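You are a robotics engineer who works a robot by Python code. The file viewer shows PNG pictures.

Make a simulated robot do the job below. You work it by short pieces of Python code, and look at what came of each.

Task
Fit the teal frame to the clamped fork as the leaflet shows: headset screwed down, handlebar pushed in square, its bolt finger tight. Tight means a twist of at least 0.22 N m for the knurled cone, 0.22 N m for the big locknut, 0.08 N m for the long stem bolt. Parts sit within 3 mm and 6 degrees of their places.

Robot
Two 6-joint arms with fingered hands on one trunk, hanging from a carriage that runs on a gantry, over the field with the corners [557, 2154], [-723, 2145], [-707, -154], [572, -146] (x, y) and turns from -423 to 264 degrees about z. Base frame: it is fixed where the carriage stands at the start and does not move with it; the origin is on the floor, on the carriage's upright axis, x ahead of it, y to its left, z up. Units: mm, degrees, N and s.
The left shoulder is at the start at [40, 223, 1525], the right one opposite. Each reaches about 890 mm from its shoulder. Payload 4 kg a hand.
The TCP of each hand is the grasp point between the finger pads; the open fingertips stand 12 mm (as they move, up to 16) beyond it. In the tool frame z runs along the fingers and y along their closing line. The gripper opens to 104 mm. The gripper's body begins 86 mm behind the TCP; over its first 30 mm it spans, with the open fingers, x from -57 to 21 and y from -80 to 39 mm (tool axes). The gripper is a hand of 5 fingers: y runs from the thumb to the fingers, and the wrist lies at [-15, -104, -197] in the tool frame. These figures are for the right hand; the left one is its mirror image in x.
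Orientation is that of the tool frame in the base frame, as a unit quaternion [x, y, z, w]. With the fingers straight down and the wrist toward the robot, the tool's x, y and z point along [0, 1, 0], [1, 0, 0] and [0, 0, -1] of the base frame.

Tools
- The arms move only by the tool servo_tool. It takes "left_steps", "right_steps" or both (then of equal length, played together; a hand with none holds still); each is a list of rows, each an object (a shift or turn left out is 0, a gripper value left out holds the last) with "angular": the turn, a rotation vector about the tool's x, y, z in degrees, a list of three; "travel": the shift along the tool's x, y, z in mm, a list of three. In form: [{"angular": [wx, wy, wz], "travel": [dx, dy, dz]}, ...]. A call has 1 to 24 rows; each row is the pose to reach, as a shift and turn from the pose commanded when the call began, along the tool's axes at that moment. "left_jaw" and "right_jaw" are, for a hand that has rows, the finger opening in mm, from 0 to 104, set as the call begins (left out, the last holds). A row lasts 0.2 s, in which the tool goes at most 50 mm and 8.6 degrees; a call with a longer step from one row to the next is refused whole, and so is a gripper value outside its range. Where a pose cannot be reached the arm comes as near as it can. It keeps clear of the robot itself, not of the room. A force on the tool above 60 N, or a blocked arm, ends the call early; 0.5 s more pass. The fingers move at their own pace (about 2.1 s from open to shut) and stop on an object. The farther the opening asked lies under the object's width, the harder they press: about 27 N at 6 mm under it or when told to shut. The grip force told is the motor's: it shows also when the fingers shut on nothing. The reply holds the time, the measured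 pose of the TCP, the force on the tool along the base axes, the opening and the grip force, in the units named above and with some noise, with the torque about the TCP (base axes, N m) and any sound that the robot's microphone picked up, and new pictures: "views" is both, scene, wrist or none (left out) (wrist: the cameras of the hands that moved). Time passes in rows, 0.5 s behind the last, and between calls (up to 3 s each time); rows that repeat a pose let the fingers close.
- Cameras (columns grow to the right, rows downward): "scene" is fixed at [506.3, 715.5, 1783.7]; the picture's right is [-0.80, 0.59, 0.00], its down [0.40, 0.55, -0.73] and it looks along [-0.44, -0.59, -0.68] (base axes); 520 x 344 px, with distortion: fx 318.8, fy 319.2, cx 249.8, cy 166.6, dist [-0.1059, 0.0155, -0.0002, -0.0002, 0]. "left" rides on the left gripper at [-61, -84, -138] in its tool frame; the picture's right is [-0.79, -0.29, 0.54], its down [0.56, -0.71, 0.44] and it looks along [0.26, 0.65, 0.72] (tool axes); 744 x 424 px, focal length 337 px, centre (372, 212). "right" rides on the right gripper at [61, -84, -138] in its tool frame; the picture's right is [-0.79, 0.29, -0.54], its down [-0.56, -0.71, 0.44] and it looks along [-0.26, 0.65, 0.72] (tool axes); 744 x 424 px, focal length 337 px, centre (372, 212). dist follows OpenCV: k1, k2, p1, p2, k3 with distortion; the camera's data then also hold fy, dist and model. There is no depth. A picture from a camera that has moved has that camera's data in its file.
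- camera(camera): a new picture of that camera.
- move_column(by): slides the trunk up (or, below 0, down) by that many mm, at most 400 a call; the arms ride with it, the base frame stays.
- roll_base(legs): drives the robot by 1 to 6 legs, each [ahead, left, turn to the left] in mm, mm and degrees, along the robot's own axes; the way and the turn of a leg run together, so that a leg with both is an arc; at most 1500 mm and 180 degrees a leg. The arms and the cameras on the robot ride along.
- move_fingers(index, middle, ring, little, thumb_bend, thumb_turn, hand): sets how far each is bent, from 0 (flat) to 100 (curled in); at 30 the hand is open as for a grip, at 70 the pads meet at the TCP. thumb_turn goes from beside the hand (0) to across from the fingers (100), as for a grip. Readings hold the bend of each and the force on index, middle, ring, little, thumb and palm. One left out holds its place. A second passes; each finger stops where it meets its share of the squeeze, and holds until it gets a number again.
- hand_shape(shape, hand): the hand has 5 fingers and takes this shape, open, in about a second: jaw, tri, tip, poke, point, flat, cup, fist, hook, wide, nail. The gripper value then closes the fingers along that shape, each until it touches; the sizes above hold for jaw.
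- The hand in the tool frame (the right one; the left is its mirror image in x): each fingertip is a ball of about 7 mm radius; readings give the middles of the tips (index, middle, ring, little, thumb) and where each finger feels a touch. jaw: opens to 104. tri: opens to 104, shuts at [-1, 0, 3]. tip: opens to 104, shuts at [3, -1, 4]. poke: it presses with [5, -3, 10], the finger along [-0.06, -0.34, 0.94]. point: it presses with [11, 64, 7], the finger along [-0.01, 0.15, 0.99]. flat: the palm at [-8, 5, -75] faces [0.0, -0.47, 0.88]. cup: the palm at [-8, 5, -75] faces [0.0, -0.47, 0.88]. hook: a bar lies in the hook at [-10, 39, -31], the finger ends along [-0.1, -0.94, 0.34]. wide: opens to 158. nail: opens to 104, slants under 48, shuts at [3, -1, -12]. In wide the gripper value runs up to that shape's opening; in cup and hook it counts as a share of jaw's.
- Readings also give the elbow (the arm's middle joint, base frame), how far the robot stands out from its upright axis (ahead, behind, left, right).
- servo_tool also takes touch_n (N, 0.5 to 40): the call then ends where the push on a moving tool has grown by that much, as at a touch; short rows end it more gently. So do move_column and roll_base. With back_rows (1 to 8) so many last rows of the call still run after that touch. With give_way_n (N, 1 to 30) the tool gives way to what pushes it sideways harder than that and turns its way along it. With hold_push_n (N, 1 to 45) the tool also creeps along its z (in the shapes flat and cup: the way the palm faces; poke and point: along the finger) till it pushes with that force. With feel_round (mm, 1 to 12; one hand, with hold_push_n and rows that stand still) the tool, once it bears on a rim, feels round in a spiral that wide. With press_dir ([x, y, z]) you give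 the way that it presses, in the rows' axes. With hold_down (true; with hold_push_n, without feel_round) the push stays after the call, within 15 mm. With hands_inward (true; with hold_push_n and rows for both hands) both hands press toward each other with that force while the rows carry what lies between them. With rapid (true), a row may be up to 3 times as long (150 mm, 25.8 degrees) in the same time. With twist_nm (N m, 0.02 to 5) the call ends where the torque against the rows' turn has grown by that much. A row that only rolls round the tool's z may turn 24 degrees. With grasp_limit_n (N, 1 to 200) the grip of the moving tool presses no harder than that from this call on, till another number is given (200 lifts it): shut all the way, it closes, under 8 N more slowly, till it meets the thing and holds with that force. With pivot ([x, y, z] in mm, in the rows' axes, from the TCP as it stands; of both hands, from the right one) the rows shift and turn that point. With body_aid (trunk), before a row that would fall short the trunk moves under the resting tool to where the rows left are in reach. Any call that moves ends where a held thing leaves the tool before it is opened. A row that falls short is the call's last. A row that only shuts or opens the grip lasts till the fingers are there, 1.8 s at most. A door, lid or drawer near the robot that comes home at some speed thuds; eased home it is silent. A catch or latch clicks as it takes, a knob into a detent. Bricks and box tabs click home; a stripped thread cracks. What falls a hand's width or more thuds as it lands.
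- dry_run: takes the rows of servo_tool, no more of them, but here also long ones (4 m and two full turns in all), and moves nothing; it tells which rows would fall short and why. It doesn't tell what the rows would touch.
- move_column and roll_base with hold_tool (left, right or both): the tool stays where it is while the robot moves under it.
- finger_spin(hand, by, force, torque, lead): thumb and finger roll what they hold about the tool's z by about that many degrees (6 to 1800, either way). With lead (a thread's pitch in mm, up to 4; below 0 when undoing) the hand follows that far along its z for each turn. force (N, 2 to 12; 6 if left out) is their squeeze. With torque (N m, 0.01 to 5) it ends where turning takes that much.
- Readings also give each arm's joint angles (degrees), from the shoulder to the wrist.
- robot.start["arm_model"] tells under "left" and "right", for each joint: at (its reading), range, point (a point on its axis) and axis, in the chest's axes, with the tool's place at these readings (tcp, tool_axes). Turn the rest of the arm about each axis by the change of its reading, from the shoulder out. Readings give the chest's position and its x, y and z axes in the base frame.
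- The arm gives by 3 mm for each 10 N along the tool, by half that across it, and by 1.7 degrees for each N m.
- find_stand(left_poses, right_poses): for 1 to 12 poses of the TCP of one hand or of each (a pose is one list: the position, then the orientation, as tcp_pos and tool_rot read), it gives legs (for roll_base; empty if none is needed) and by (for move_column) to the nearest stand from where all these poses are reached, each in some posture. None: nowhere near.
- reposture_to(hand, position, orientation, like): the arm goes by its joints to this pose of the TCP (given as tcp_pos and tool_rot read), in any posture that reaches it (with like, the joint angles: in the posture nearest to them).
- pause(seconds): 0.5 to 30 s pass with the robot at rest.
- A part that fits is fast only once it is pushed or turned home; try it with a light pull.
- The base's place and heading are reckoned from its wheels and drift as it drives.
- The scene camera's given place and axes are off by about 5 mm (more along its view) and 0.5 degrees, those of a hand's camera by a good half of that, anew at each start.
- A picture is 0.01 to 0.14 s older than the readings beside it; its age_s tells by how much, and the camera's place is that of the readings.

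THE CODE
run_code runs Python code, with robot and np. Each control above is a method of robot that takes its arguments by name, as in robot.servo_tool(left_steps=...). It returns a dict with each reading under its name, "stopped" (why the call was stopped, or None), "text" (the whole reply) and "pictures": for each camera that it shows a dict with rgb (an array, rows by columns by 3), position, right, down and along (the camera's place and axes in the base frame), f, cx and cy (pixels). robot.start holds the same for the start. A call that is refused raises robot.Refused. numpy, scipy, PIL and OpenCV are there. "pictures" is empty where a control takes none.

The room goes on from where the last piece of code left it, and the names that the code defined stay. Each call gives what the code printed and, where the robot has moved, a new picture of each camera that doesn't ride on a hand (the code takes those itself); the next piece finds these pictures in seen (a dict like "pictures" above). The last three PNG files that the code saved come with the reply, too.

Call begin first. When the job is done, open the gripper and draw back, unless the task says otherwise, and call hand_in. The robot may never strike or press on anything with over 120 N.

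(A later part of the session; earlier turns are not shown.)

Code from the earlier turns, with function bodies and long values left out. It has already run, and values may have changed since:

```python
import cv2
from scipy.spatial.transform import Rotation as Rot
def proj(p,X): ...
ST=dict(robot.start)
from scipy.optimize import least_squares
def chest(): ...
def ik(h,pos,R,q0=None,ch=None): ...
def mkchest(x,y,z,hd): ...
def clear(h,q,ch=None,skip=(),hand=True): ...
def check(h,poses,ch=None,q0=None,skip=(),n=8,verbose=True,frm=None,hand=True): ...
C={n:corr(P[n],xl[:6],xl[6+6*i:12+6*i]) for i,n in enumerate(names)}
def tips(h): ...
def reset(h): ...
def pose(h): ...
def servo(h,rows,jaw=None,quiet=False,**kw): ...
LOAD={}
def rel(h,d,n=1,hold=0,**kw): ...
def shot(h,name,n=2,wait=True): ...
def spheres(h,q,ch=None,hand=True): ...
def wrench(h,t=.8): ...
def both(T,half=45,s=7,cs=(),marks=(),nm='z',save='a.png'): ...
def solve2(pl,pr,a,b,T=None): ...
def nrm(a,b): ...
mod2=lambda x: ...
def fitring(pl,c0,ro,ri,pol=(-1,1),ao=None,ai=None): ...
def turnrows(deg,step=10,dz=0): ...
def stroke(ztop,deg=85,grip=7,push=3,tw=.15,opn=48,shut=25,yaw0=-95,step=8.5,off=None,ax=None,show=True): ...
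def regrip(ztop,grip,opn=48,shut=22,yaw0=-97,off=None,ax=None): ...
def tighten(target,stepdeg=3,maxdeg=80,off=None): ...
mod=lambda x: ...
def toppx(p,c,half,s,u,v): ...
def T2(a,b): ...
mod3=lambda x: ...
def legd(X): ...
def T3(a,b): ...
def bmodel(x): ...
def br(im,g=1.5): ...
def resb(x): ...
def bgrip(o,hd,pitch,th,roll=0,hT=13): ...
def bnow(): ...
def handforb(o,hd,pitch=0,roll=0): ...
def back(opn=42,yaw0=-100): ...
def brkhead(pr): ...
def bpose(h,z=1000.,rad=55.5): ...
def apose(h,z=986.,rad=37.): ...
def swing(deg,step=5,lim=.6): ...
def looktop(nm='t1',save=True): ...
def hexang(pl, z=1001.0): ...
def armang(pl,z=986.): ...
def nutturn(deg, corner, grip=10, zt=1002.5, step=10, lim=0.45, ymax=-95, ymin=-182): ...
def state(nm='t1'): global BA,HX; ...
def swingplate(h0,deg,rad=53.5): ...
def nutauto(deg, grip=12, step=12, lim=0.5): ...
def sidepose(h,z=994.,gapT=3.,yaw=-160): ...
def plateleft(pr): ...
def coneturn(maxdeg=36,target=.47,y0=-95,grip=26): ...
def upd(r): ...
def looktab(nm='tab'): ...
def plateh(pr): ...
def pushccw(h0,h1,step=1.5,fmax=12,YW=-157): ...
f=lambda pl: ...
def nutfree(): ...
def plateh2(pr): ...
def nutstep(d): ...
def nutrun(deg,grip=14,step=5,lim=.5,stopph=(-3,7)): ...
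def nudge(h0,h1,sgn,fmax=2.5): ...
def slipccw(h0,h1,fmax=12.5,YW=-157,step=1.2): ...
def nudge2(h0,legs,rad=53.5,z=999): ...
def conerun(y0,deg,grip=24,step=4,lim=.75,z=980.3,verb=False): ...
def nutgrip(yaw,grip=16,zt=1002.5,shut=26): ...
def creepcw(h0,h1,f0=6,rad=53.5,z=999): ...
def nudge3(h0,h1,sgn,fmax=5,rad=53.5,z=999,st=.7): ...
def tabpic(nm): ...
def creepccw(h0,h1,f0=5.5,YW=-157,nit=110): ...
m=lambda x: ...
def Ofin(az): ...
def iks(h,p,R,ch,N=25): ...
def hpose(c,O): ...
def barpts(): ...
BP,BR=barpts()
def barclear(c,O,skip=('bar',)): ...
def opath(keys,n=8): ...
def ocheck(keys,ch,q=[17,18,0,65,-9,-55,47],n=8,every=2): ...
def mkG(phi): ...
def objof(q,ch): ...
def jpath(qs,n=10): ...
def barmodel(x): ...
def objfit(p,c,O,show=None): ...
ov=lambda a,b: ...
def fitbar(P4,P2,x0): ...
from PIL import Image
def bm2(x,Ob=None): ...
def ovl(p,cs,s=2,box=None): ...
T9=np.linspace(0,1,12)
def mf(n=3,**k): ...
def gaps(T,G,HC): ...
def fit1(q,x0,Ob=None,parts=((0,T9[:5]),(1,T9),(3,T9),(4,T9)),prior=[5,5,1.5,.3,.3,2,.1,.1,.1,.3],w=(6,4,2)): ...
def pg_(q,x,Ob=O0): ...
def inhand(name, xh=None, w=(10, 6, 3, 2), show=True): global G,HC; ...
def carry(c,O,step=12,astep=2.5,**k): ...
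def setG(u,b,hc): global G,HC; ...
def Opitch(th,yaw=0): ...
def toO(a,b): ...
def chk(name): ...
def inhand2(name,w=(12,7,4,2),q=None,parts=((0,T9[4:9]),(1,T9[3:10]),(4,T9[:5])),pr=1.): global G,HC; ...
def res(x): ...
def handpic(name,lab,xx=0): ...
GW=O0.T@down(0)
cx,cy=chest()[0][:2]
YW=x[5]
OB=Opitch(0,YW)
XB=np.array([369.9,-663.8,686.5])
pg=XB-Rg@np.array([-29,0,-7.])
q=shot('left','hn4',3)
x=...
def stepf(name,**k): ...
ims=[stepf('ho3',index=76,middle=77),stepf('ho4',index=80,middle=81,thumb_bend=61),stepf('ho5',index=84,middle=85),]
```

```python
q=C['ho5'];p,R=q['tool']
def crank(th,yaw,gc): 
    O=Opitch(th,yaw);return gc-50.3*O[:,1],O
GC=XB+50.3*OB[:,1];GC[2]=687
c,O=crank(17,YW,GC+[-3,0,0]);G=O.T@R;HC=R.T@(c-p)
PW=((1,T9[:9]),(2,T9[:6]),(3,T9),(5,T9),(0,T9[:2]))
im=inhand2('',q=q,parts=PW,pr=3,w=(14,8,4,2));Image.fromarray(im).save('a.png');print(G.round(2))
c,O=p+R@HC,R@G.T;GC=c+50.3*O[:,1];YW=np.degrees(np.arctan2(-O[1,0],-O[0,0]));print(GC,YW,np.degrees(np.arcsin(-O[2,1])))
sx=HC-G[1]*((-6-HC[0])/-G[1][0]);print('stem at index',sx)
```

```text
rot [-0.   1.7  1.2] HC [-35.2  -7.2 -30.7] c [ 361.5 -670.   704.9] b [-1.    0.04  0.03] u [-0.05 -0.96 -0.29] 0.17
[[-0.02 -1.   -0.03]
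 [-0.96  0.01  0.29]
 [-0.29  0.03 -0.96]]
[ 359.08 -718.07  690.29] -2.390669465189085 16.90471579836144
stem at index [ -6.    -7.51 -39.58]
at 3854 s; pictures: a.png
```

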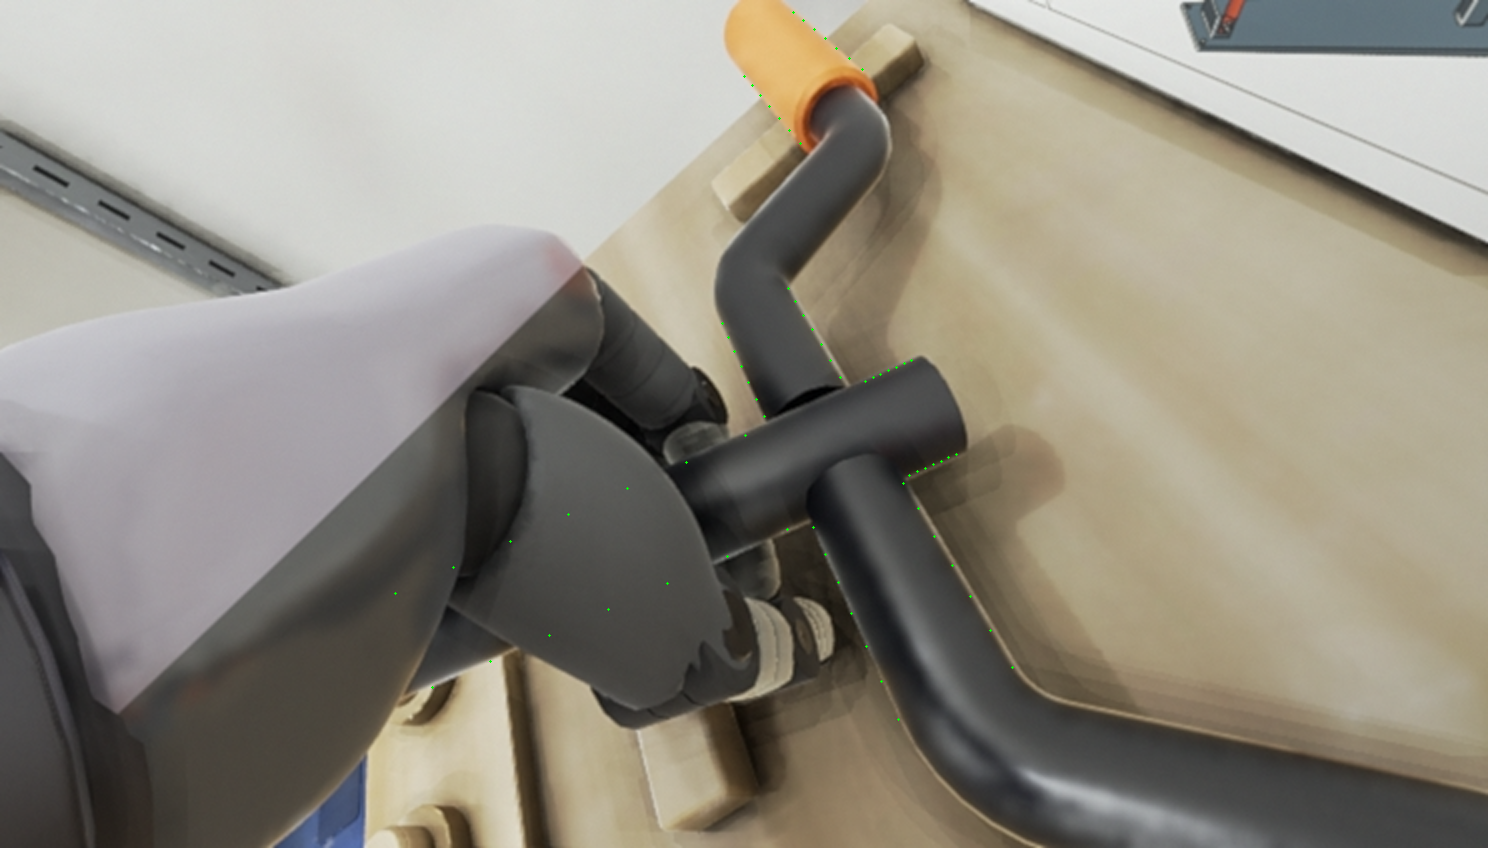

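```python
p,R=pose('left');pv=np.array([-6,-6,-39.]);X0=p+R@pv;print(X0)
def Rth(th,yaw): return Opitch(th,yaw)@GW
R1=Rth(24,-3);X1=X0+[1,-8,8]
print(check('left',[(X1-R1@pv,R1)],skip=('bar','bench'))[:2])
def pvmove(X1,R1,pv,n=12,**k):
    p0,R0=pose('left');w=np.degrees(Rot.from_matrix(R0.T@R1).as_rotvec());d=R0.T@(X1-(p0+R0@pv))
    return servo('left',[{'travel':(d*a).tolist(),'angular':(w*a).tolist()} for a in np.arange(1,n+1)/n],pivot=list(map(float,pv)),**k)
r=pvmove(X1,R1,pv,16,touch_n=6)
ims=[stepf('ho6',ring=84,little=80)]
q=C['ho6'];p,R=q['tool'];c,O=crank(23,YW,np.array([362,-716,687.]));G=O.T@R;HC=R.T@(c-p)
im=inhand2('',q=q,parts=PW,pr=3,w=(14,8,4,2));Image.fromarray(im).save('a.png');print(G.round(2))
```

```text
[ 364.5  -640.89  713.22]
check left err 0.0 margin 14 dq 14 clear (39, 'parts', 'f3') q [  36.   15.    0.   54.  -30. -101.   65.]
(4.817688531616545e-13, (39, 'parts', 'f3'))
t 3857.5 stopped: None
  left [372.2, -628.4, 688.6] [0.711, 0.672, 0.152, -0.141] F [-0.1, 0.3, -1.0] T [0.03, -0.07, -0.02] gap 12.5 gf 0.8 ff [0.0, 1.2, 0.0, 0.1, 0.0, 0.0] J [35.1, 15.0, 0.0, 54.6, -30.0, -101.5, 65.2]
   est [ 372.48 -628.05  688.21]
{'ring': 84, 'little': 80} 
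  tips [[-5.0, -15.0, -23.0], [10.0, -18.0, -30.0], [25.0, -16.0, -28.0], [43.0, -3.0, -17.0], [-1.0, -22.0, 5.0]] bend [84.0, 87.0, 84.0, 75.0, 60.0, 100.0] 
  ff [0.0, 1.3, 0.1, 0.1, 0.0, 0.1] F [-0.6  0.4 -1.4] [-0.01 -0.06  0.02] touch [None, [9.6, -14.1, -33.8], None, None, None]
   rot [4.8 0.3 0.4] HC [-36.8  -9.5 -43.4] c [ 360.3 -678.3  713. ] b [-1.    0.03  0.01] u [-0.03 -0.88 -0.47] 0.18
[[-0.01 -1.   -0.02]
 [-1.    0.01  0.07]
 [-0.07  0.02 -1.  ]]
at 3860 s; pictures: scene, a.png
```

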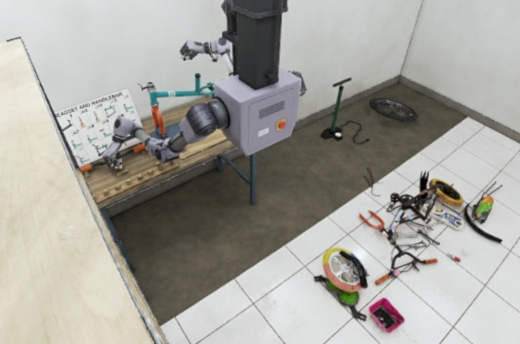

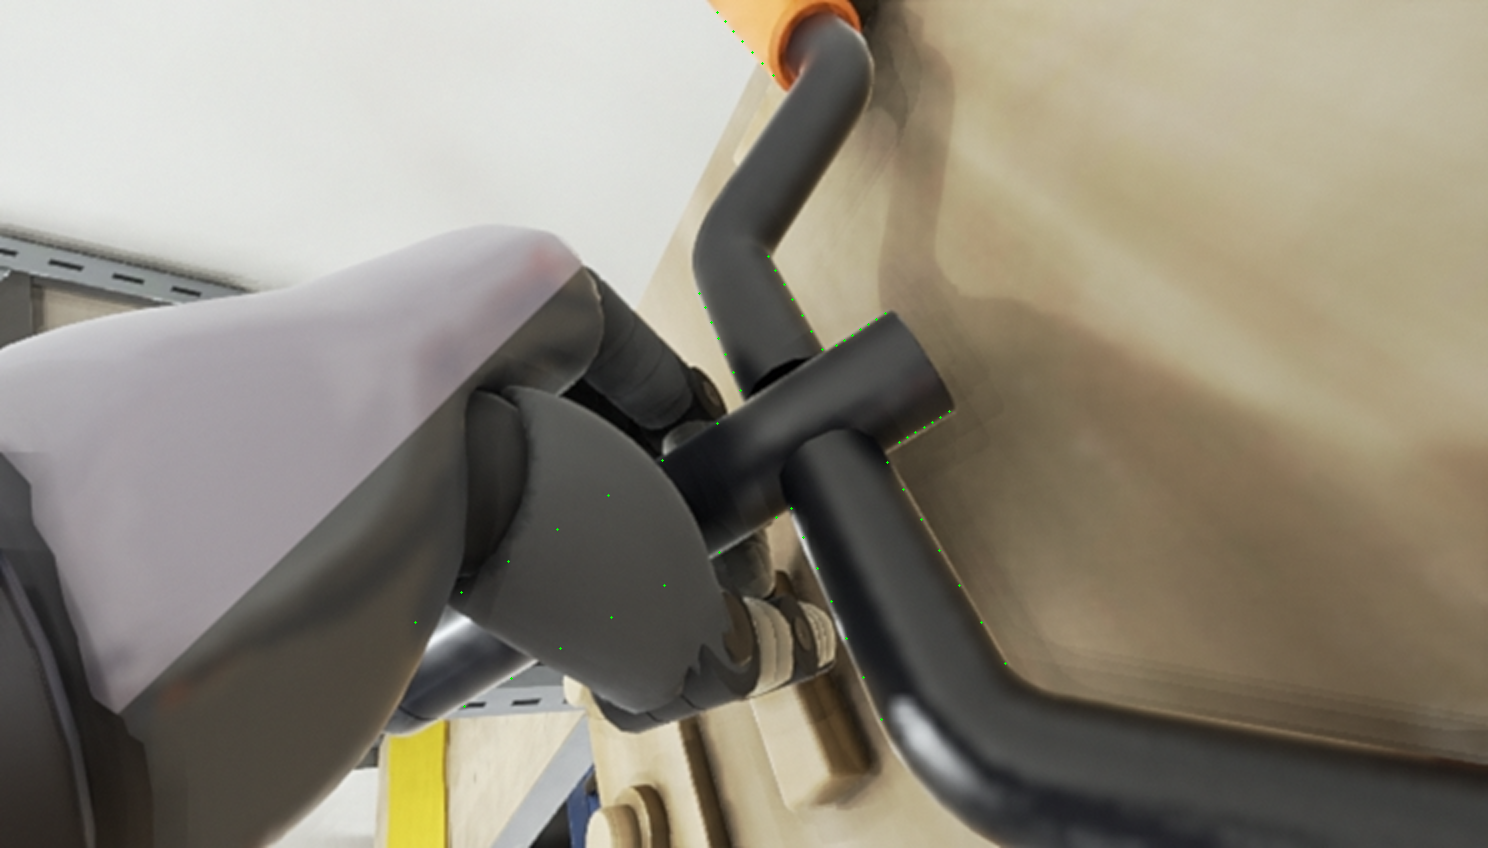

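```python
r=servo('left',[{'travel':[-7*a,-9*a,0]} for a in np.arange(1,9)/8],touch_n=6,quiet=True)
stepf('ho7',index=88,middle=88,ring=87,little=85)
HC=HC+[7,9,0]
im=inhand2('',q=C['ho7'],parts=PW,pr=4,w=(20,10,4,2));Image.fromarray(im).save('a.png');print(G.round(2))
```

```text
{'index': 88, 'middle': 88, 'ring': 87, 'little': 85} 
  tips [[-5.0, -16.0, -32.0], [10.0, -14.0, -36.0], [24.0, -16.0, -37.0], [40.0, -17.0, -35.0], [-2.0, -20.0, 2.0]] bend [88.0, 88.0, 87.0, 84.0, 46.0, 100.0] 
  ff [0.1, 0.3, 0.1, 1.2, 0.1, 0.0] F [ 0.3  0.8 -0.8] [-0.05  0.02 -0.06] touch [None, [8.8, -8.9, -39.5], None, [43.9, 1.4, -43.4], None]
   rot [ 4.1 -0.4  0.7] HC [-32.3  -4.6 -47.2] c [ 356.5 -681.8  715.3] b [-1.    0.02  0.  ] u [-0.02 -0.85 -0.53] 0.18
[[-0.03 -1.   -0.02]
 [-0.99  0.03  0.14]
 [-0.14  0.02 -0.99]]
at 3864 s; pictures: scene, a.png
```

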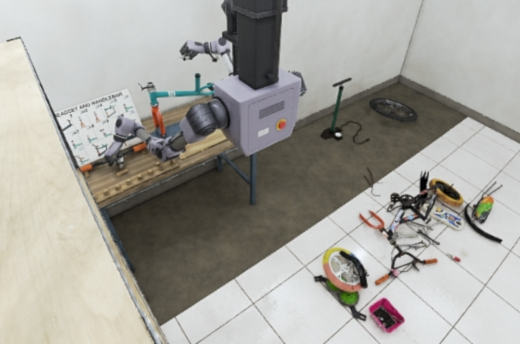

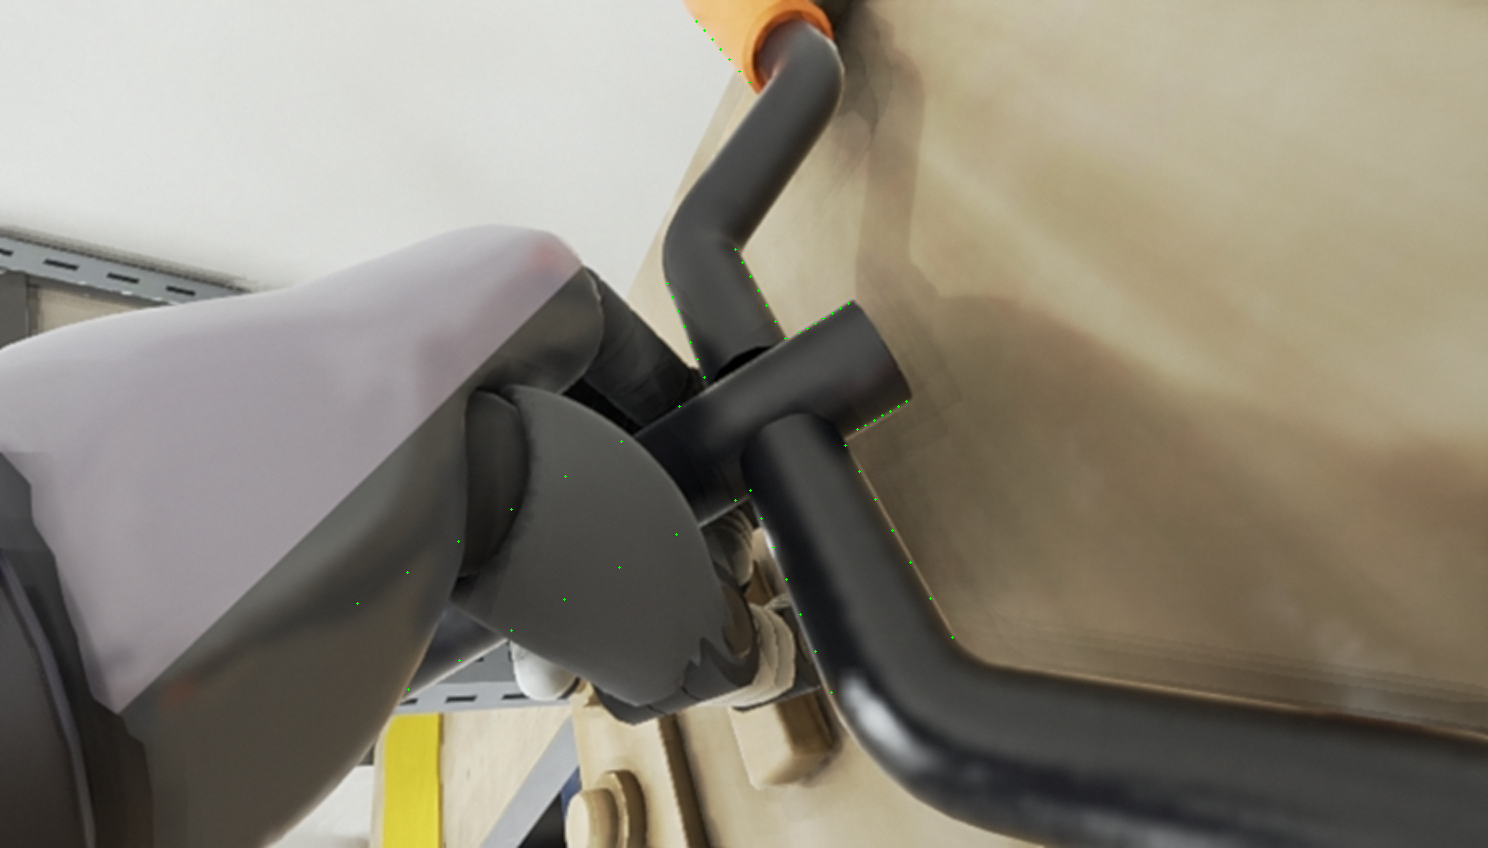

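```python
p,R=pose('left');pv=np.array([10,-3,-52.]);X0=p+R@pv
r=pvmove(X0+R@[-4,-6,0],Rth(29,-2),pv,8,touch_n=6,quiet=True,grasp_limit_n=30)
stepf('ho8',index=94,middle=94,ring=93,little=91)
r=servo('left',[{'travel':[-2*a,-4*a,0]} for a in np.arange(1,5)/4],touch_n=8,quiet=True)
stepf('ho9',index=100,middle=100,ring=100,little=100)
HC=np.array([-29,6,-52.])
im=inhand2('',q=C['ho9'],parts=PW[:3]+PW[4:],pr=4,w=(20,10,4,2));Image.fromarray(im).save('a.png');print(G.round(2))
```

```text
{'index': 94, 'middle': 94, 'ring': 93, 'little': 91} 
  tips [[-6.0, -14.0, -47.0], [10.0, -13.0, -46.0], [24.0, -16.0, -50.0], [40.0, -19.0, -41.0], [-1.0, -20.0, 2.0]] bend [94.0, 94.0, 93.0, 87.0, 45.0, 100.0] 
  ff [1.8, 0.5, 0.0, 1.9, 0.0, 0.1] F [ 0.1  0.  -1.8] [ 0.05  0.06 -0.07] touch [[-5.9, -9.0, -50.2], [9.2, -7.6, -50.7], None, [47.0, 10.3, -61.2], None]
{'index': 100, 'middle': 100, 'ring': 100, 'little': 100} 
  tips [[-6.0, -8.0, -58.0], [10.0, -12.0, -58.0], [26.0, -11.0, -62.0], [39.0, -22.0, -49.0], [-2.0, -21.0, 4.0]] bend [100.0, 100.0, 100.0, 91.0, 35.0, 100.0] 
  ff [17.0, 0.0, 11.4, 6.4, 0.0, 5.2] F [-0.   0.  -0.1] [ 0.34  0.02 -0.03] touch [[-10.6, 17.7, -60.3], None, [26.4, -7.4, -63.0], [47.0, 10.6, -68.7], None]
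   rot [1.9 2.3 8.5] HC [-33.1   4.4 -63.4] c [ 355.3 -692.8  723. ] b [-0.99 -0.15  0.04] u [ 0.09 -0.77 -0.63] 0.21
[[-0.14 -0.98 -0.12]
 [-0.98  0.12  0.18]
 [-0.16  0.15 -0.98]]
at 3873 s; pictures: scene, a.png
```

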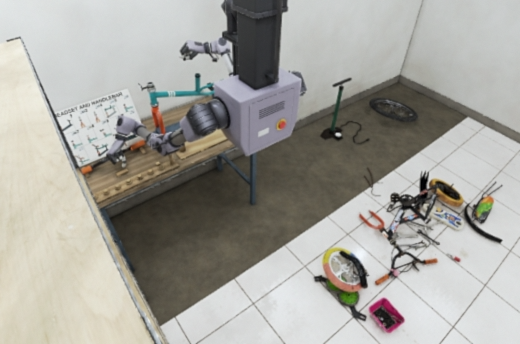

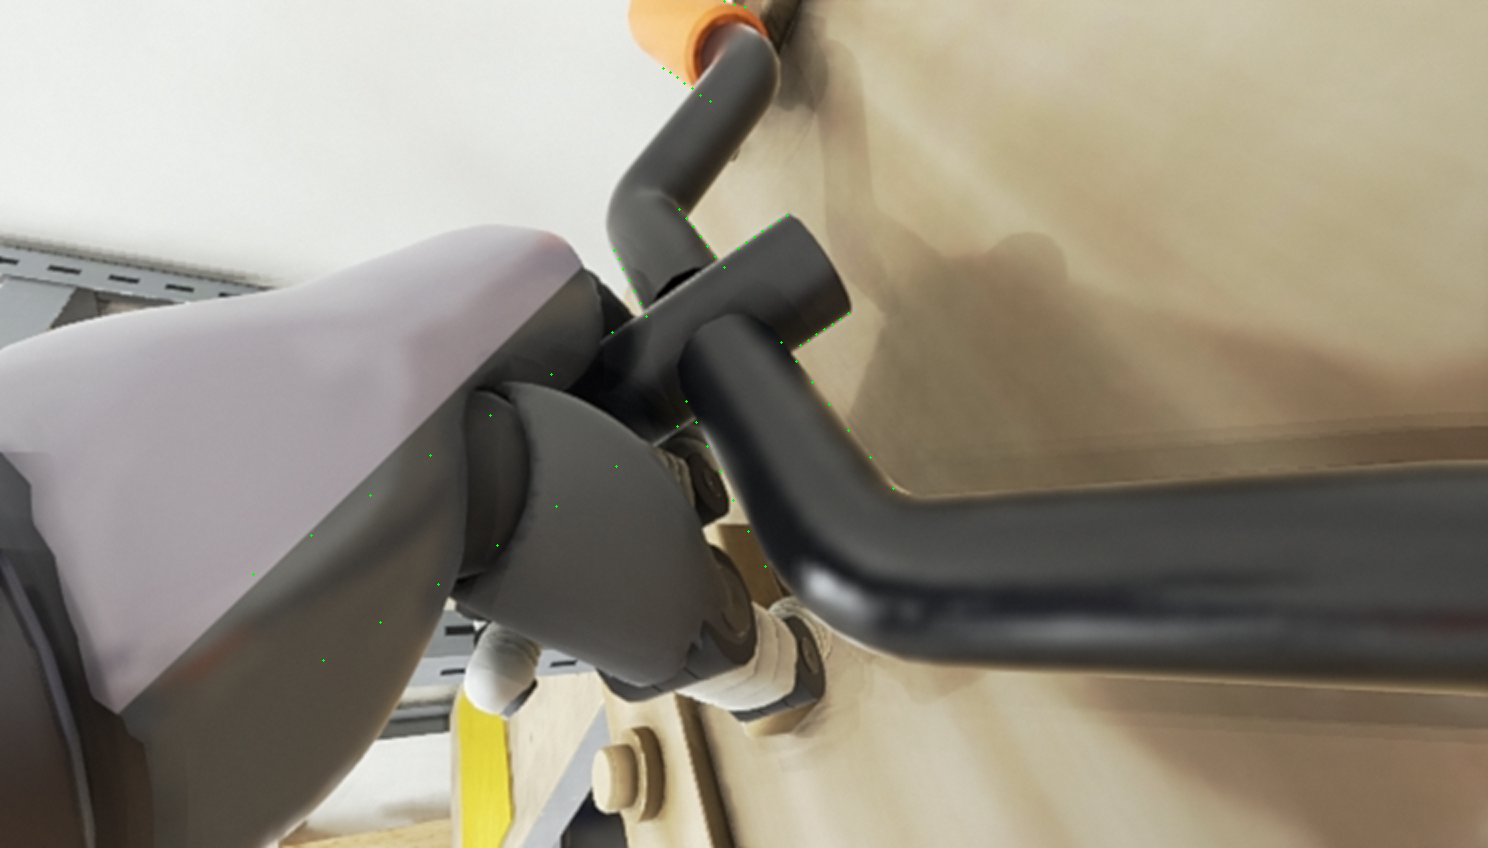

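```python
LOAD['left']=6
for k in range(4):
    rel('left',[0,0,7],4,quiet=True);print(wrench('left',.6),ST['left_finger forces'],ST['left_bend'])
print(ST['left_touch'])
q=shot('left','hp1',2);upd(robot.pause(seconds=8));q2=shot('left','hp2',2);print(ST['left_finger forces'])
d=np.abs(q['rgb'].astype(int)-q2['rgb']).sum(2).clip(0,255).astype(np.uint8)
Image.fromarray(np.vstack([q2['rgb'],np.dstack([d]*3)])).resize((1116,1272),Image.LANCZOS).save('a.png')
r=robot.camera(camera='scene');Image.fromarray(cv2.resize(r['pictures']['scene']['rgb'][80:200,50:200],None,fx=6,fy=6,interpolation=cv2.INTER_CUBIC)).save('c.png')
```

```text
(array([ 0.11, -0.44, -4.88]), array([0.35, 0.04, 0.02])) [17.0, 0.1, 11.4, 6.2, 0.0, 5.3] [100.0, 100.0, 100.0, 91.0, 36.0, 100.0]
(array([-0.25, -0.32, -5.  ]), array([0.38, 0.06, 0.01])) [17.1, 0.0, 11.4, 6.1, 0.1, 5.6] [100.0, 100.0, 100.0, 91.0, 36.0, 100.0]
(array([ 0.1 , -0.04, -5.24]), array([ 0.37,  0.07, -0.01])) [17.1, 0.1, 11.4, 6.1, 0.0, 5.4] [100.0, 100.0, 100.0, 91.0, 38.0, 100.0]
(array([ 0.19,  0.13, -5.18]), array([0.38, 0.03, 0.01])) [17.2, 0.0, 11.4, 6.1, 0.1, 5.6] [100.0, 100.0, 100.0, 91.0, 36.0, 100.0]
[[-9.0, 18.2, -59.3], None, [25.6, -7.2, -63.3], [47.0, 11.3, -69.1], None]
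[17.1, 0.0, 11.4, 6.2, 0.1, 5.6]
at 3889 s; pictures: scene, a.png, c.png
```

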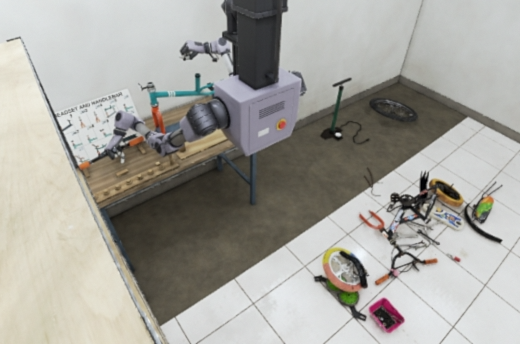

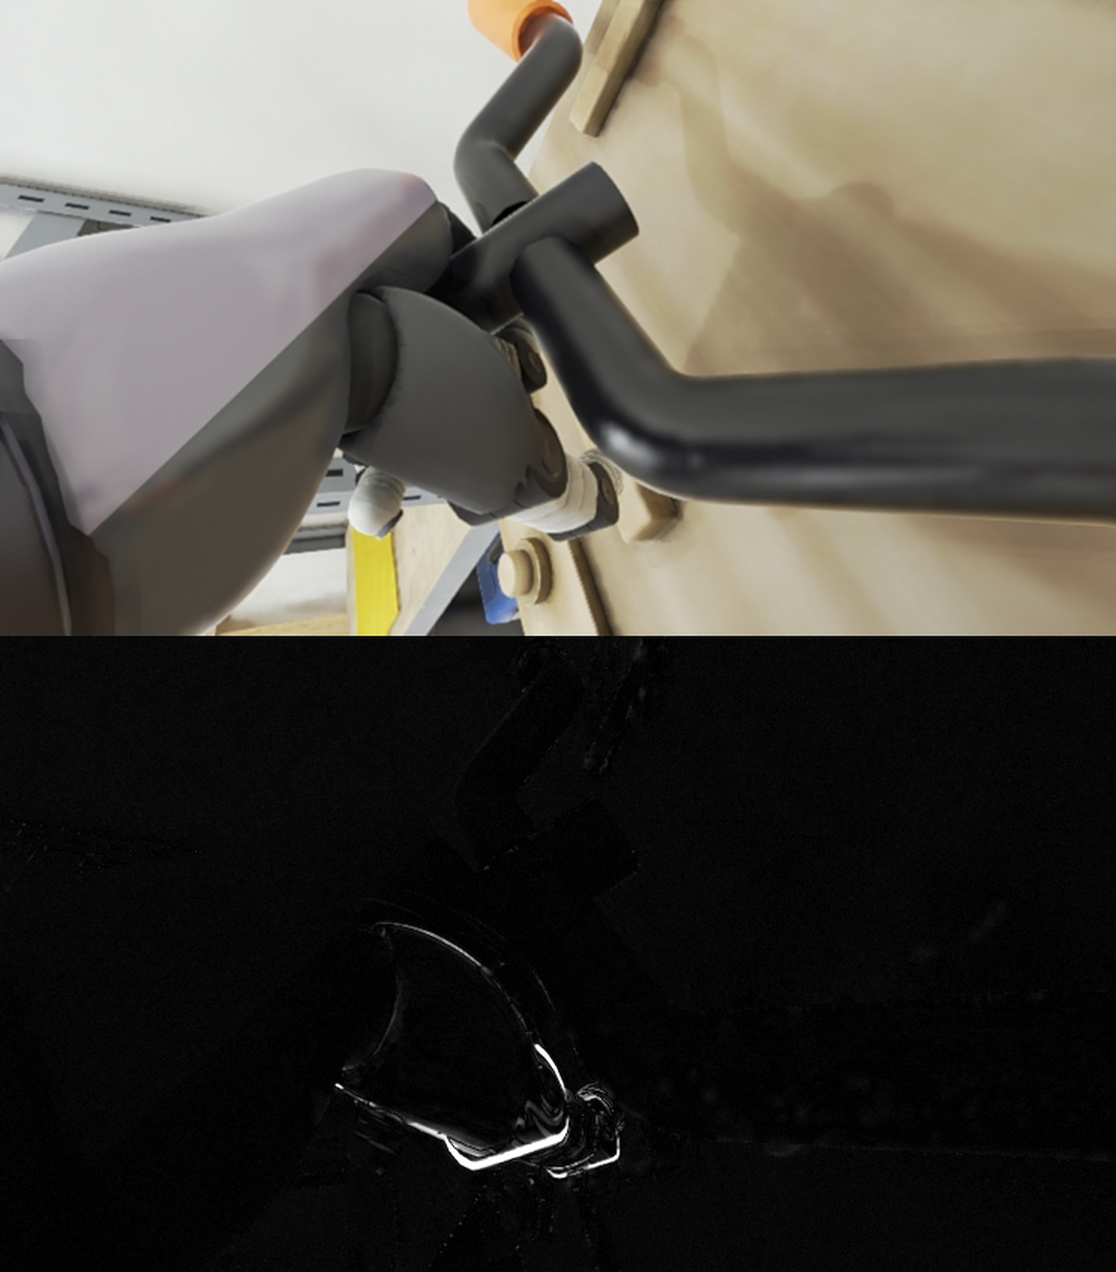

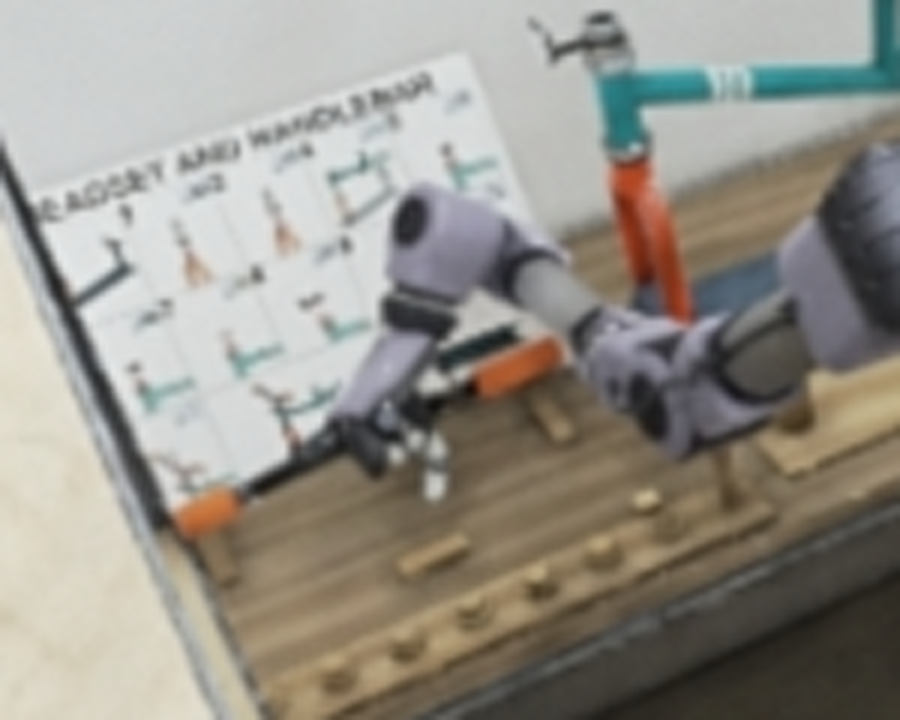

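```python
q=C['hp2'];p,R=q['tool'];Oi=R@G.T
pts=[(q,(-115,50,0),(361,23)),(q,(0,24,0),(409,132)),(q,(60,1,0),(428,296)),(q,(-60,1,0),(319,108))]
def res(x):
    O=Rot.from_rotvec(x[3:6]).as_matrix()@Oi;o=[(proj(q,(x[:3]+O@np.array(a,float))[None])[0]-uv)/w for (q,a,uv),w in zip(pts,(1,2,6,3))]
    hc=R.T@(x[:3]-p);u=R.T@O[:,1];s1=hc+u*(-8-hc[0])/u[0];s2=hc+u*(45-hc[0])/u[0]
    return np.r_[np.concatenate(o),(s1[1:]-[7.5,-60])/2,(s2[1:]-[1.5,-69])/2]
s=least_squares(res,np.r_[p+R@HC,0,0,0]);print(s.fun.round(1))
O1=Rot.from_rotvec(s.x[3:6]).as_matrix()@Oi;G=O1.T@R;HC=R.T@(s.x[:3]-p);print(HC.round(1),G.round(2))
im=inhand2('',q=q,parts=((1,T9[:9]),(2,T9[:6]),(3,T9),(0,T9[:2])),pr=2,w=(6,4,2));Image.fromarray(im).save('a.png');print(G.round(2))
for z in (1112,1180,1250):
    ch=mkchest(cx,cy,z,-89.6)
    for az in (0,20,35):
        for zz in (1140,1060):
            qq,e=ik('left',*hpose(np.array([56.3,-774.1,zz]),Ofin(az)),[28,5,0,110,40,-55,65],ch);print(z,az,zz,qq.round(),round(e,1))
```

```text
[ 0.3  0.  -0.8  0.3  1.1 -0.3 -0.3 -0.5  0.  -0.4 -0.2  0.4]
[-30.2  10.3 -57.6] [[-0.13 -0.99 -0.05]
 [-0.98  0.12  0.14]
 [-0.13  0.07 -0.99]]
   rot [2.8 0.7 0.9] HC [-32.4   7.  -61. ] c [ 357.6 -691.1  749.6] b [-0.99 -0.12 -0.01] u [ 0.09 -0.76 -0.64] 0.04
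[[-0.14 -0.99 -0.07]
 [-0.97  0.12  0.19]
 [-0.18  0.09 -0.98]]
1112 0 1140 [ 38.  12.   0. 104.  74. -52.  58.] 0.0
1112 0 1060 [ 31.  13.   0. 101.  83. -48.  45.] 0.0
1112 20 1140 [ 34.  -0.   0. 110.  40. -47.  68.] 0.0
1112 20 1060 [ 26.   1.   0. 107.  48. -39.  58.] 0.0
1112 35 1140 [ 34. -10.   0. 109.  14. -42.  74.] 0.0
1112 35 1060 [ 25.  -9.   0. 106.  21. -32.  66.] 0.0
1180 0 1140 [ 31.  13.   0. 101.  82. -49.  47.] 0.0
1180 0 1060 [ 26.  13.   0.  94.  93. -47.  31.] 0.0
1180 20 1140 [ 27.   1.   0. 108.  47. -40.  60.] 0.0
1180 20 1060 [ 21.   3.   0. 103.  60. -33.  45.] 0.0
1180 35 1140 [ 26. -10.   0. 107.  20. -34.  68.] 0.0
1180 35 1060 [ 20.  -8.   0. 102.  32. -24.  57.] 0.0
1250 0 1140 [ 27.  13.   0.  96.  91. -47.  33.] 0.0
1250 0 1060 [ 25.  13.   0.  85. 103. -48.  16.] 0.0
1250 20 1140 [ 22.   2.   0. 104.  58. -34.  47.] 0.0
1250 20 1060 [ 18.   5.   0.  95.  79. -29.  27.] 0.0
1250 35 1140 [ 21.  -8.   0. 103.  30. -25.  59.] 0.0
1250 35 1060 [ 16.  -5.   0.  96.  51. -17.  39.] 0.0
at 3889 s; pictures: a.png
```

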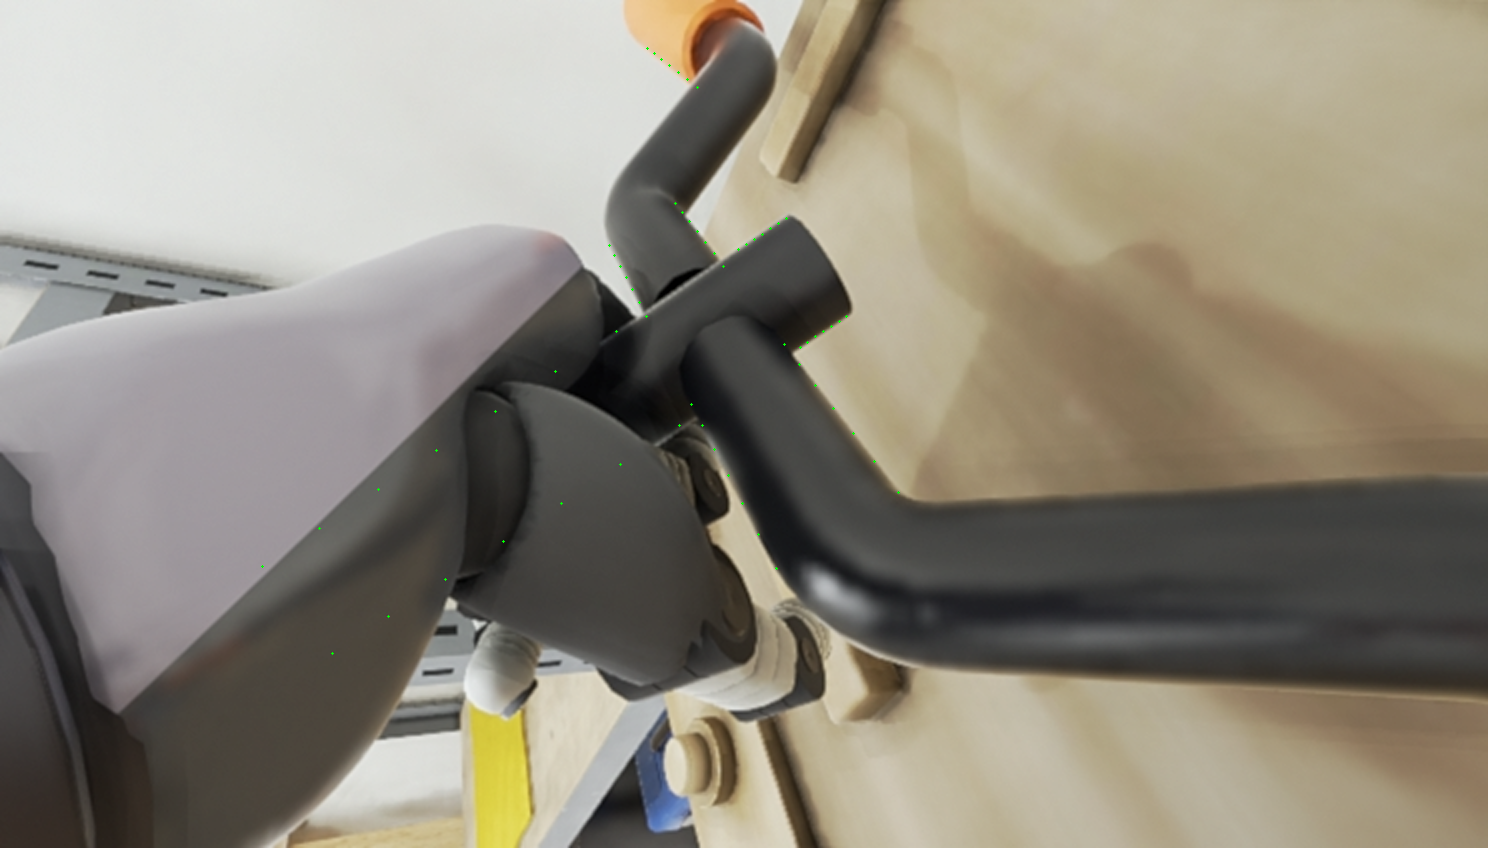

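```python
setG([-0.975,0.12,0.17],[-0.135,-0.99,-0.06],[-31.5,8.5,-59.5])
ch=chest();qn=np.array(ST['left_joint angles'])
def selfclear(q,ch,c,O):
    Cs,rs,nm=spheres('left',q,ch,False);X=c+BP@O.T;k=[i for i,n in enumerate(nm) if n in('upper','fore','wrist')]
    return round(float((np.linalg.norm(X[:,None]-Cs[k][None],axis=2)-rs[k][None]-BR[:,None]).min()))
def ocheck2(keys,ch,q,n=4):
    for i,(c,O) in enumerate(opath(keys,n)):
        q,e=ik('left',*hpose(c,O),q,ch)
        print(c.round(),q.round(),round(e,1),clear('left',q,ch,('bar',),hand=True),barclear(c,O),selfclear(q,ch,c,O))
    return q
p,R=pose('left');c0,Oc=toO(p,R)
K=[(c0,Oc),(np.array([370,-690,860.]),Opitch(5,0)),(np.array([350,-690,980.]),Opitch(-45,5)),(np.array([280,-700,1100.]),Ofin(55)),(np.array([150,-720,1170.]),Ofin(25)),(np.array([56.3,-774.1,1150.]),Ofin(20))]
print(Opitch(-90,0).round(2),Ofin(90).round(2))
qq=ocheck2(K,ch,qn,4)
```

```text
[[-1.  0.  0.]
 [ 0. -0.  1.]
 [ 0.  1.  0.]] [[-1.  0.  0.]
 [ 0.  0.  1.]
 [ 0.  1.  0.]]
[ 362. -690.  777.] [  36.   14.    0.   63.  -31. -106.   63.] 0.0 (49, 'bolt', 'fore') (58, 'leaf') 43
[ 365. -690.  804.] [  32.   16.    0.   73.  -28. -105.   64.] 0.0 (59, 'bolt', 'fore') (75, 'leaf') 43
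[ 367. -690.  832.] [  29.   18.    0.   82.  -24. -104.   67.] 0.0 (73, 'bolt', 'fore') (93, 'leaf') 43
[ 370. -690.  860.] [  27.   21.    0.   89.  -21. -101.   70.] 0.0 (89, 'bolt', 'fore') (89, 'frame') 43
[ 365. -690.  890.] [ 24.  22.   0.  96. -19. -97.  78.] 0.0 (98, 'bolt', 'fore') (83, 'frame') 43
[ 360. -690.  920.] [ 21.  22.   0. 101. -20. -91.  87.] 0.0 (105, 'bolt', 'fore') (58, 'brk') 43
[ 355. -690.  950.] [ 20.  22.   0. 104. -23. -84.  96.] 0.0 (107, 'bolt', 'fore') (40, 'brk') 43
[ 350. -690.  980.] [ 19.  21.   0. 105. -27. -76. 106.] 0.0 (104, 'bolt', 'fore') (36, 'brk') 43
[ 332. -692. 1010.] [ 16.  25.   0. 110. -20. -67. 111.] 0.0 (123, 'bolt', 'fore') (61, 'brk') 43
[ 315. -695. 1040.] [ 14.  28.   0. 113. -14. -55. 117.] 0.0 (139, 'bolt', 'fore') (110, 'brk') 43
[ 298. -698. 1070.] [ 14.  30.   0. 113. -11. -41. 122.] 0.0 (123, 'brk', 'f4') (151, 'brk') 43
[ 280. -700. 1100.] [ 15.  30.   0. 111.  -8. -27. 126.] 0.0 (115, 'brk', 'f4') (161, 'brk') 43
[ 248. -705. 1118.] [ 18.  28.   0. 116.   8. -31. 112.] 0.0 (101, 'brk', 'f4') (130, 'brk') 43
[ 215. -710. 1135.] [ 21.  26.   0. 119.  21. -35. 101.] 0.0 (88, 'brk', 'f3') (99, 'brk') 43
[ 182. -715. 1152.] [ 25.  24.   0. 121.  32. -40.  93.] 0.0 (77, 'brk', 'f3') (73, 'brk') 43
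[ 150. -720. 1170.] [ 29.  21.   0. 121.  41. -45.  87.] 0.0 (79, 'brk', 'f3') (58, 'brk') 43
[ 127. -734. 1165.] [ 31.  15.   0. 119.  41. -47.  82.] 0.0 (66, 'brk', 'palm') (38, 'brk') 43
[ 103. -747. 1160.] [ 32.  10.   0. 117.  40. -48.  78.] 0.0 (49, 'bolt', 'upper') (28, 'brk') 43
[  80. -761. 1155.] [ 34.   5.   0. 114.  40. -49.  74.] 0.0 (38, 'bolt', 'upper') (31, 'brk') 43
[  56. -774. 1150.] [ 35.   1.   0. 111.  39. -49.  70.] 0.0 (36, 'bolt', 'upper') (22, 'fork') 43
at 3889 s; pictures: none, as the robot has not moved
```

```python
carry(*K[1],step=12,astep=3)
r=upd(robot.move_column(by=90));upd(robot.pause(seconds=1));reset('left');reset('right');print(r['stopped'],chest()[0],ST['left_finger forces'],pose('right')[0])
p,R=pose('left');ch=chest()
K=[toO(p,R),(np.array([365,-685,1030.]),Opitch(-40,0)),(np.array([290,-695,1120.]),Ofin(50)),(np.array([160,-720,1180.]),Ofin(22)),(np.array([56.3,-774.1,1165.]),Ofin(20))]
qq=ocheck2(K,ch,np.array(ST['left_joint angles']),3)
Image.fromarray(chk('hq1')).save('a.png')
```

```text
check left err 0.0 margin 9 dq 16 clear (52, 'bolt', 'fore') q [  27.   21.    0.   89.  -21. -101.   70.]
    None [17.8, 0.1, 11.6, 5.8, 0.0, 6.6] [0.1, -0.3, -4.9] [  27.   21.    0.   89.  -20. -101.   70.]
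None [-148.5 -135.  1202.2] [18.0, 0.0, 11.6, 5.5, 0.0, 6.7] [-142.1 -805.6 1159. ]
[ 369. -687.  976.] [ 21.  23.   0.  98. -17. -94.  81.] 0.0 (148, 'brk', 'cam') (52, 'brk') 43
[ 367. -686. 1003.] [ 17.  26.   0. 103. -16. -84.  92.] 0.0 (161, 'brk', 'cam') (53, 'brk') 43
[ 365. -685. 1030.] [ 13.  27.   0. 105. -19. -73. 105.] 0.0 (175, 'brk', 'cam') (70, 'brk') 43
[ 340. -688. 1060.] [  8.  32.   0. 110. -12. -56. 115.] 0.0 (170, 'brk', 'f4') (121, 'brk') 43
[ 315. -692. 1090.] [  5.  34.   0. 109. -11. -34. 127.] 0.0 (147, 'brk', 'f4') (175, 'brk') 43
[ 290. -695. 1120.] [  7.  33.   0. 102. -22.  -9. 145.] 0.0 (136, 'brk', 'f4') (173, 'brk') 43
[ 247. -703. 1140.] [  9.  33.   0.  97. -47.   5. 172.] 21.8 (115, 'brk', 'f4') (131, 'brk') 46
[ 203. -712. 1160.] [ 13.  28.   0.  94. -50.  15. 172.] 43.2 (89, 'brk', 'f3') (94, 'brk') 44
[ 160. -720. 1180.] [ 18.  23.   0.  89. -53.  26. 172.] 64.1 (64, 'brk', 'f3') (70, 'brk') 38
[ 125. -738. 1175.] [ 22.  15.   0.  85. -60.  28. 172.] 65.1 (36, 'brk', 'palm') (46, 'brk') 29
[  91. -756. 1170.] [ 26.  10.   0.  81. -66.  29. 172.] 62.5 (19, 'brk', 'palm') (40, 'brk') 24
[  56. -774. 1165.] [ 29.   4.   0.  77. -71.  30. 172.] 57.2 (10, 'brk', 'wrist') (37, 'fork') 22
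at 3895 s; pictures: scene, a.png
```

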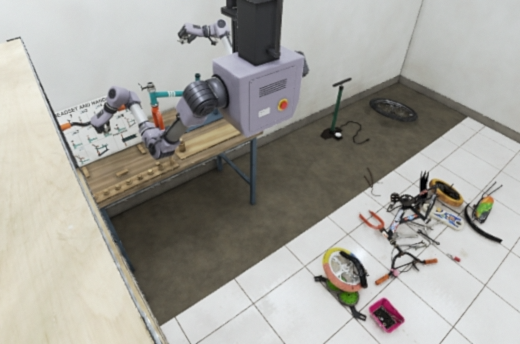

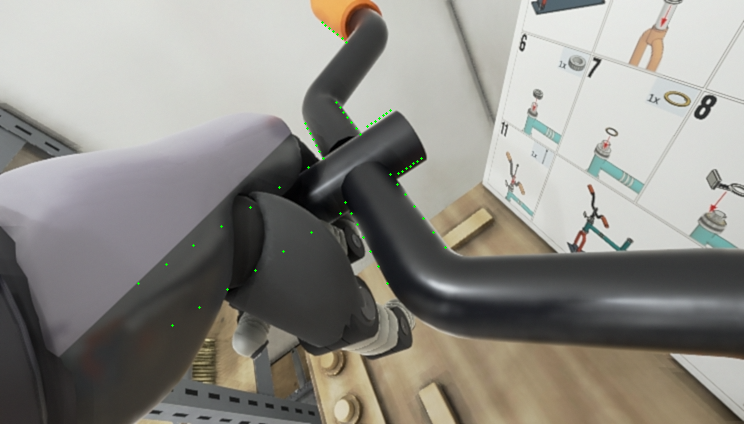

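```python
qn=np.array(ST['left_joint angles'])
qe,_=ik('left',*hpose(np.array([170,-720,1170.]),Ofin(20)),[28,20,0,112,55,-48,60],ch);print(qe.round())
qs=jpath([qn,qe],4)
for q_ in qs: c,O=objof(q_,ch);print(c.round(),barclear(c,O))
K=[toO(*pose('left'))]+[(np.array(c,float),objof(q_,ch)[1]) for c,q_ in zip([(345,-690,1010),(300,-700,1075),(240,-710,1130),(170,-720,1170)],qs)]+[(np.array([56.3,-774.1,1165.]),Ofin(20))]
qq=ocheck2(K,ch,qn,3)
```

```text
[ 18.  30.   0. 117.  63. -30.  72.]
[ 322. -745.  973.] (20, 'brk')
[ 259. -769. 1027.] (65, 'brk')
[ 202. -758. 1099.] (84, 'wall')
[ 170. -720. 1170.] (70, 'brk')
[ 363. -689.  969.] [ 23.  25.   0.  98. -10. -99.  71.] 0.0 (145, 'brk', 'cam') (51, 'brk') 43
[ 354. -689.  990.] [ 20.  30.   0. 104.   1. -96.  74.] 0.0 (159, 'brk', 'cam') (60, 'brk') 43
[ 345. -690. 1010.] [ 17.  36.   0. 110.  12. -89.  78.] 0.0 (172, 'shelf', 'upper') (85, 'brk') 43
[ 330. -693. 1032.] [ 14.  41.   0. 114.  21. -82.  82.] 0.0 (147, 'shelf', 'upper') (110, 'brk') 43
[ 315. -697. 1053.] [ 11.  47.   0. 116.  28. -72.  86.] 0.0 (125, 'shelf', 'upper') (122, 'leaf') 43
[ 300. -700. 1075.] [  9.  51.   0. 117.  34. -61.  89.] 0.0 (110, 'shelf', 'upper') (139, 'leaf') 43
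[ 280. -703. 1093.] [  8.  51.   0. 118.  38. -53.  89.] 0.0 (109, 'shelf', 'upper') (150, 'wall') 43
[ 260. -707. 1112.] [  9.  49.   0. 118.  42. -45.  88.] 0.0 (102, 'brk', 'f4') (140, 'wall') 43
[ 240. -710. 1130.] [ 11.  46.   0. 118.  47. -39.  85.] 0.0 (95, 'brk', 'f4') (132, 'wall') 43
[ 217. -713. 1143.] [ 13.  41.   0. 118.  51. -36.  82.] 0.0 (97, 'brk', 'f4') (126, 'wall') 43
[ 193. -717. 1157.] [ 15.  36.   0. 117.  56. -33.  77.] 0.0 (90, 'brk', 'f3') (97, 'brk') 43
[ 170. -720. 1170.] [ 18.  30.   0. 117.  63. -30.  72.] 0.0 (84, 'brk', 'f3') (70, 'brk') 43
[ 132. -738. 1168.] [ 21.  20.   0. 115.  56. -36.  69.] 0.0 (69, 'brk', 'palm') (42, 'brk') 43
[  94. -756. 1167.] [ 25.  10.   0. 112.  51. -40.  65.] 0.0 (58, 'brk', 'palm') (36, 'brk') 43
[  56. -774. 1165.] [ 27.   2.   0. 109.  46. -42.  61.] 0.0 (57, 'brk', 'palm') (37, 'fork') 43
at 3895 s; pictures: none, as the robot has not moved
```

```python
for k in K[1:5]: carry(*k,step=12,astep=3)
pr,Rr=pose('right');rel('right',[0,0,-80],5,quiet=True)
qL=shot('left','hq2',2);qR=shot('right','hq3',3);p,R=pose('left');x0=np.r_[p+R@HC,0,0,0,10.2,8.9,14.2,50.3]
Image.fromarray(np.vstack([ovl(qL,bm2(x0,R@G.T),1),ovl(qR,bm2(x0,R@G.T),1)])).resize((1116,1272),Image.LANCZOS).save('a.png')
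```

```text
check left err 0.0 margin 17 dq 17 clear (151, 'brk', 'cam') q [ 17.  36.   0. 110.  12. -89.  78.]
    None [18.4, 0.0, 11.6, 5.2, 0.1, 6.9] [0.7, -0.3, -4.8] [ 17.  36.   0. 110.  11. -90.  77.]
check left err 0.0 margin 27 dq 16 clear (110, 'shelf', 'upper') q [  9.  50.   0. 117.  34. -61.  88.]
    None [17.8, 0.0, 11.2, 4.8, 0.0, 6.6] [-0.1, 0.1, -5.7] [  9.  51.   0. 117.  34. -60.  88.]
check left err 0.0 margin 26 dq 12 clear (95, 'brk', 'f4') q [ 11.  46.   0. 118.  47. -39.  85.]
    None [16.0, 0.1, 10.8, 5.1, 0.1, 5.6] [0.4, 0.1, -5.6] [ 12.  46.   0. 118.  47. -40.  85.]
check left err 0.0 margin 26 dq 9 clear (84, 'brk', 'f3') q [ 18.  30.   0. 117.  63. -30.  72.]
    None [13.2, 0.1, 10.6, 5.7, 0.1, 4.3] [-1.1, -0.5, -5.0] [ 18.  30.   0. 117.  62. -30.  72.]
at 3909 s; pictures: scene, a.png
```

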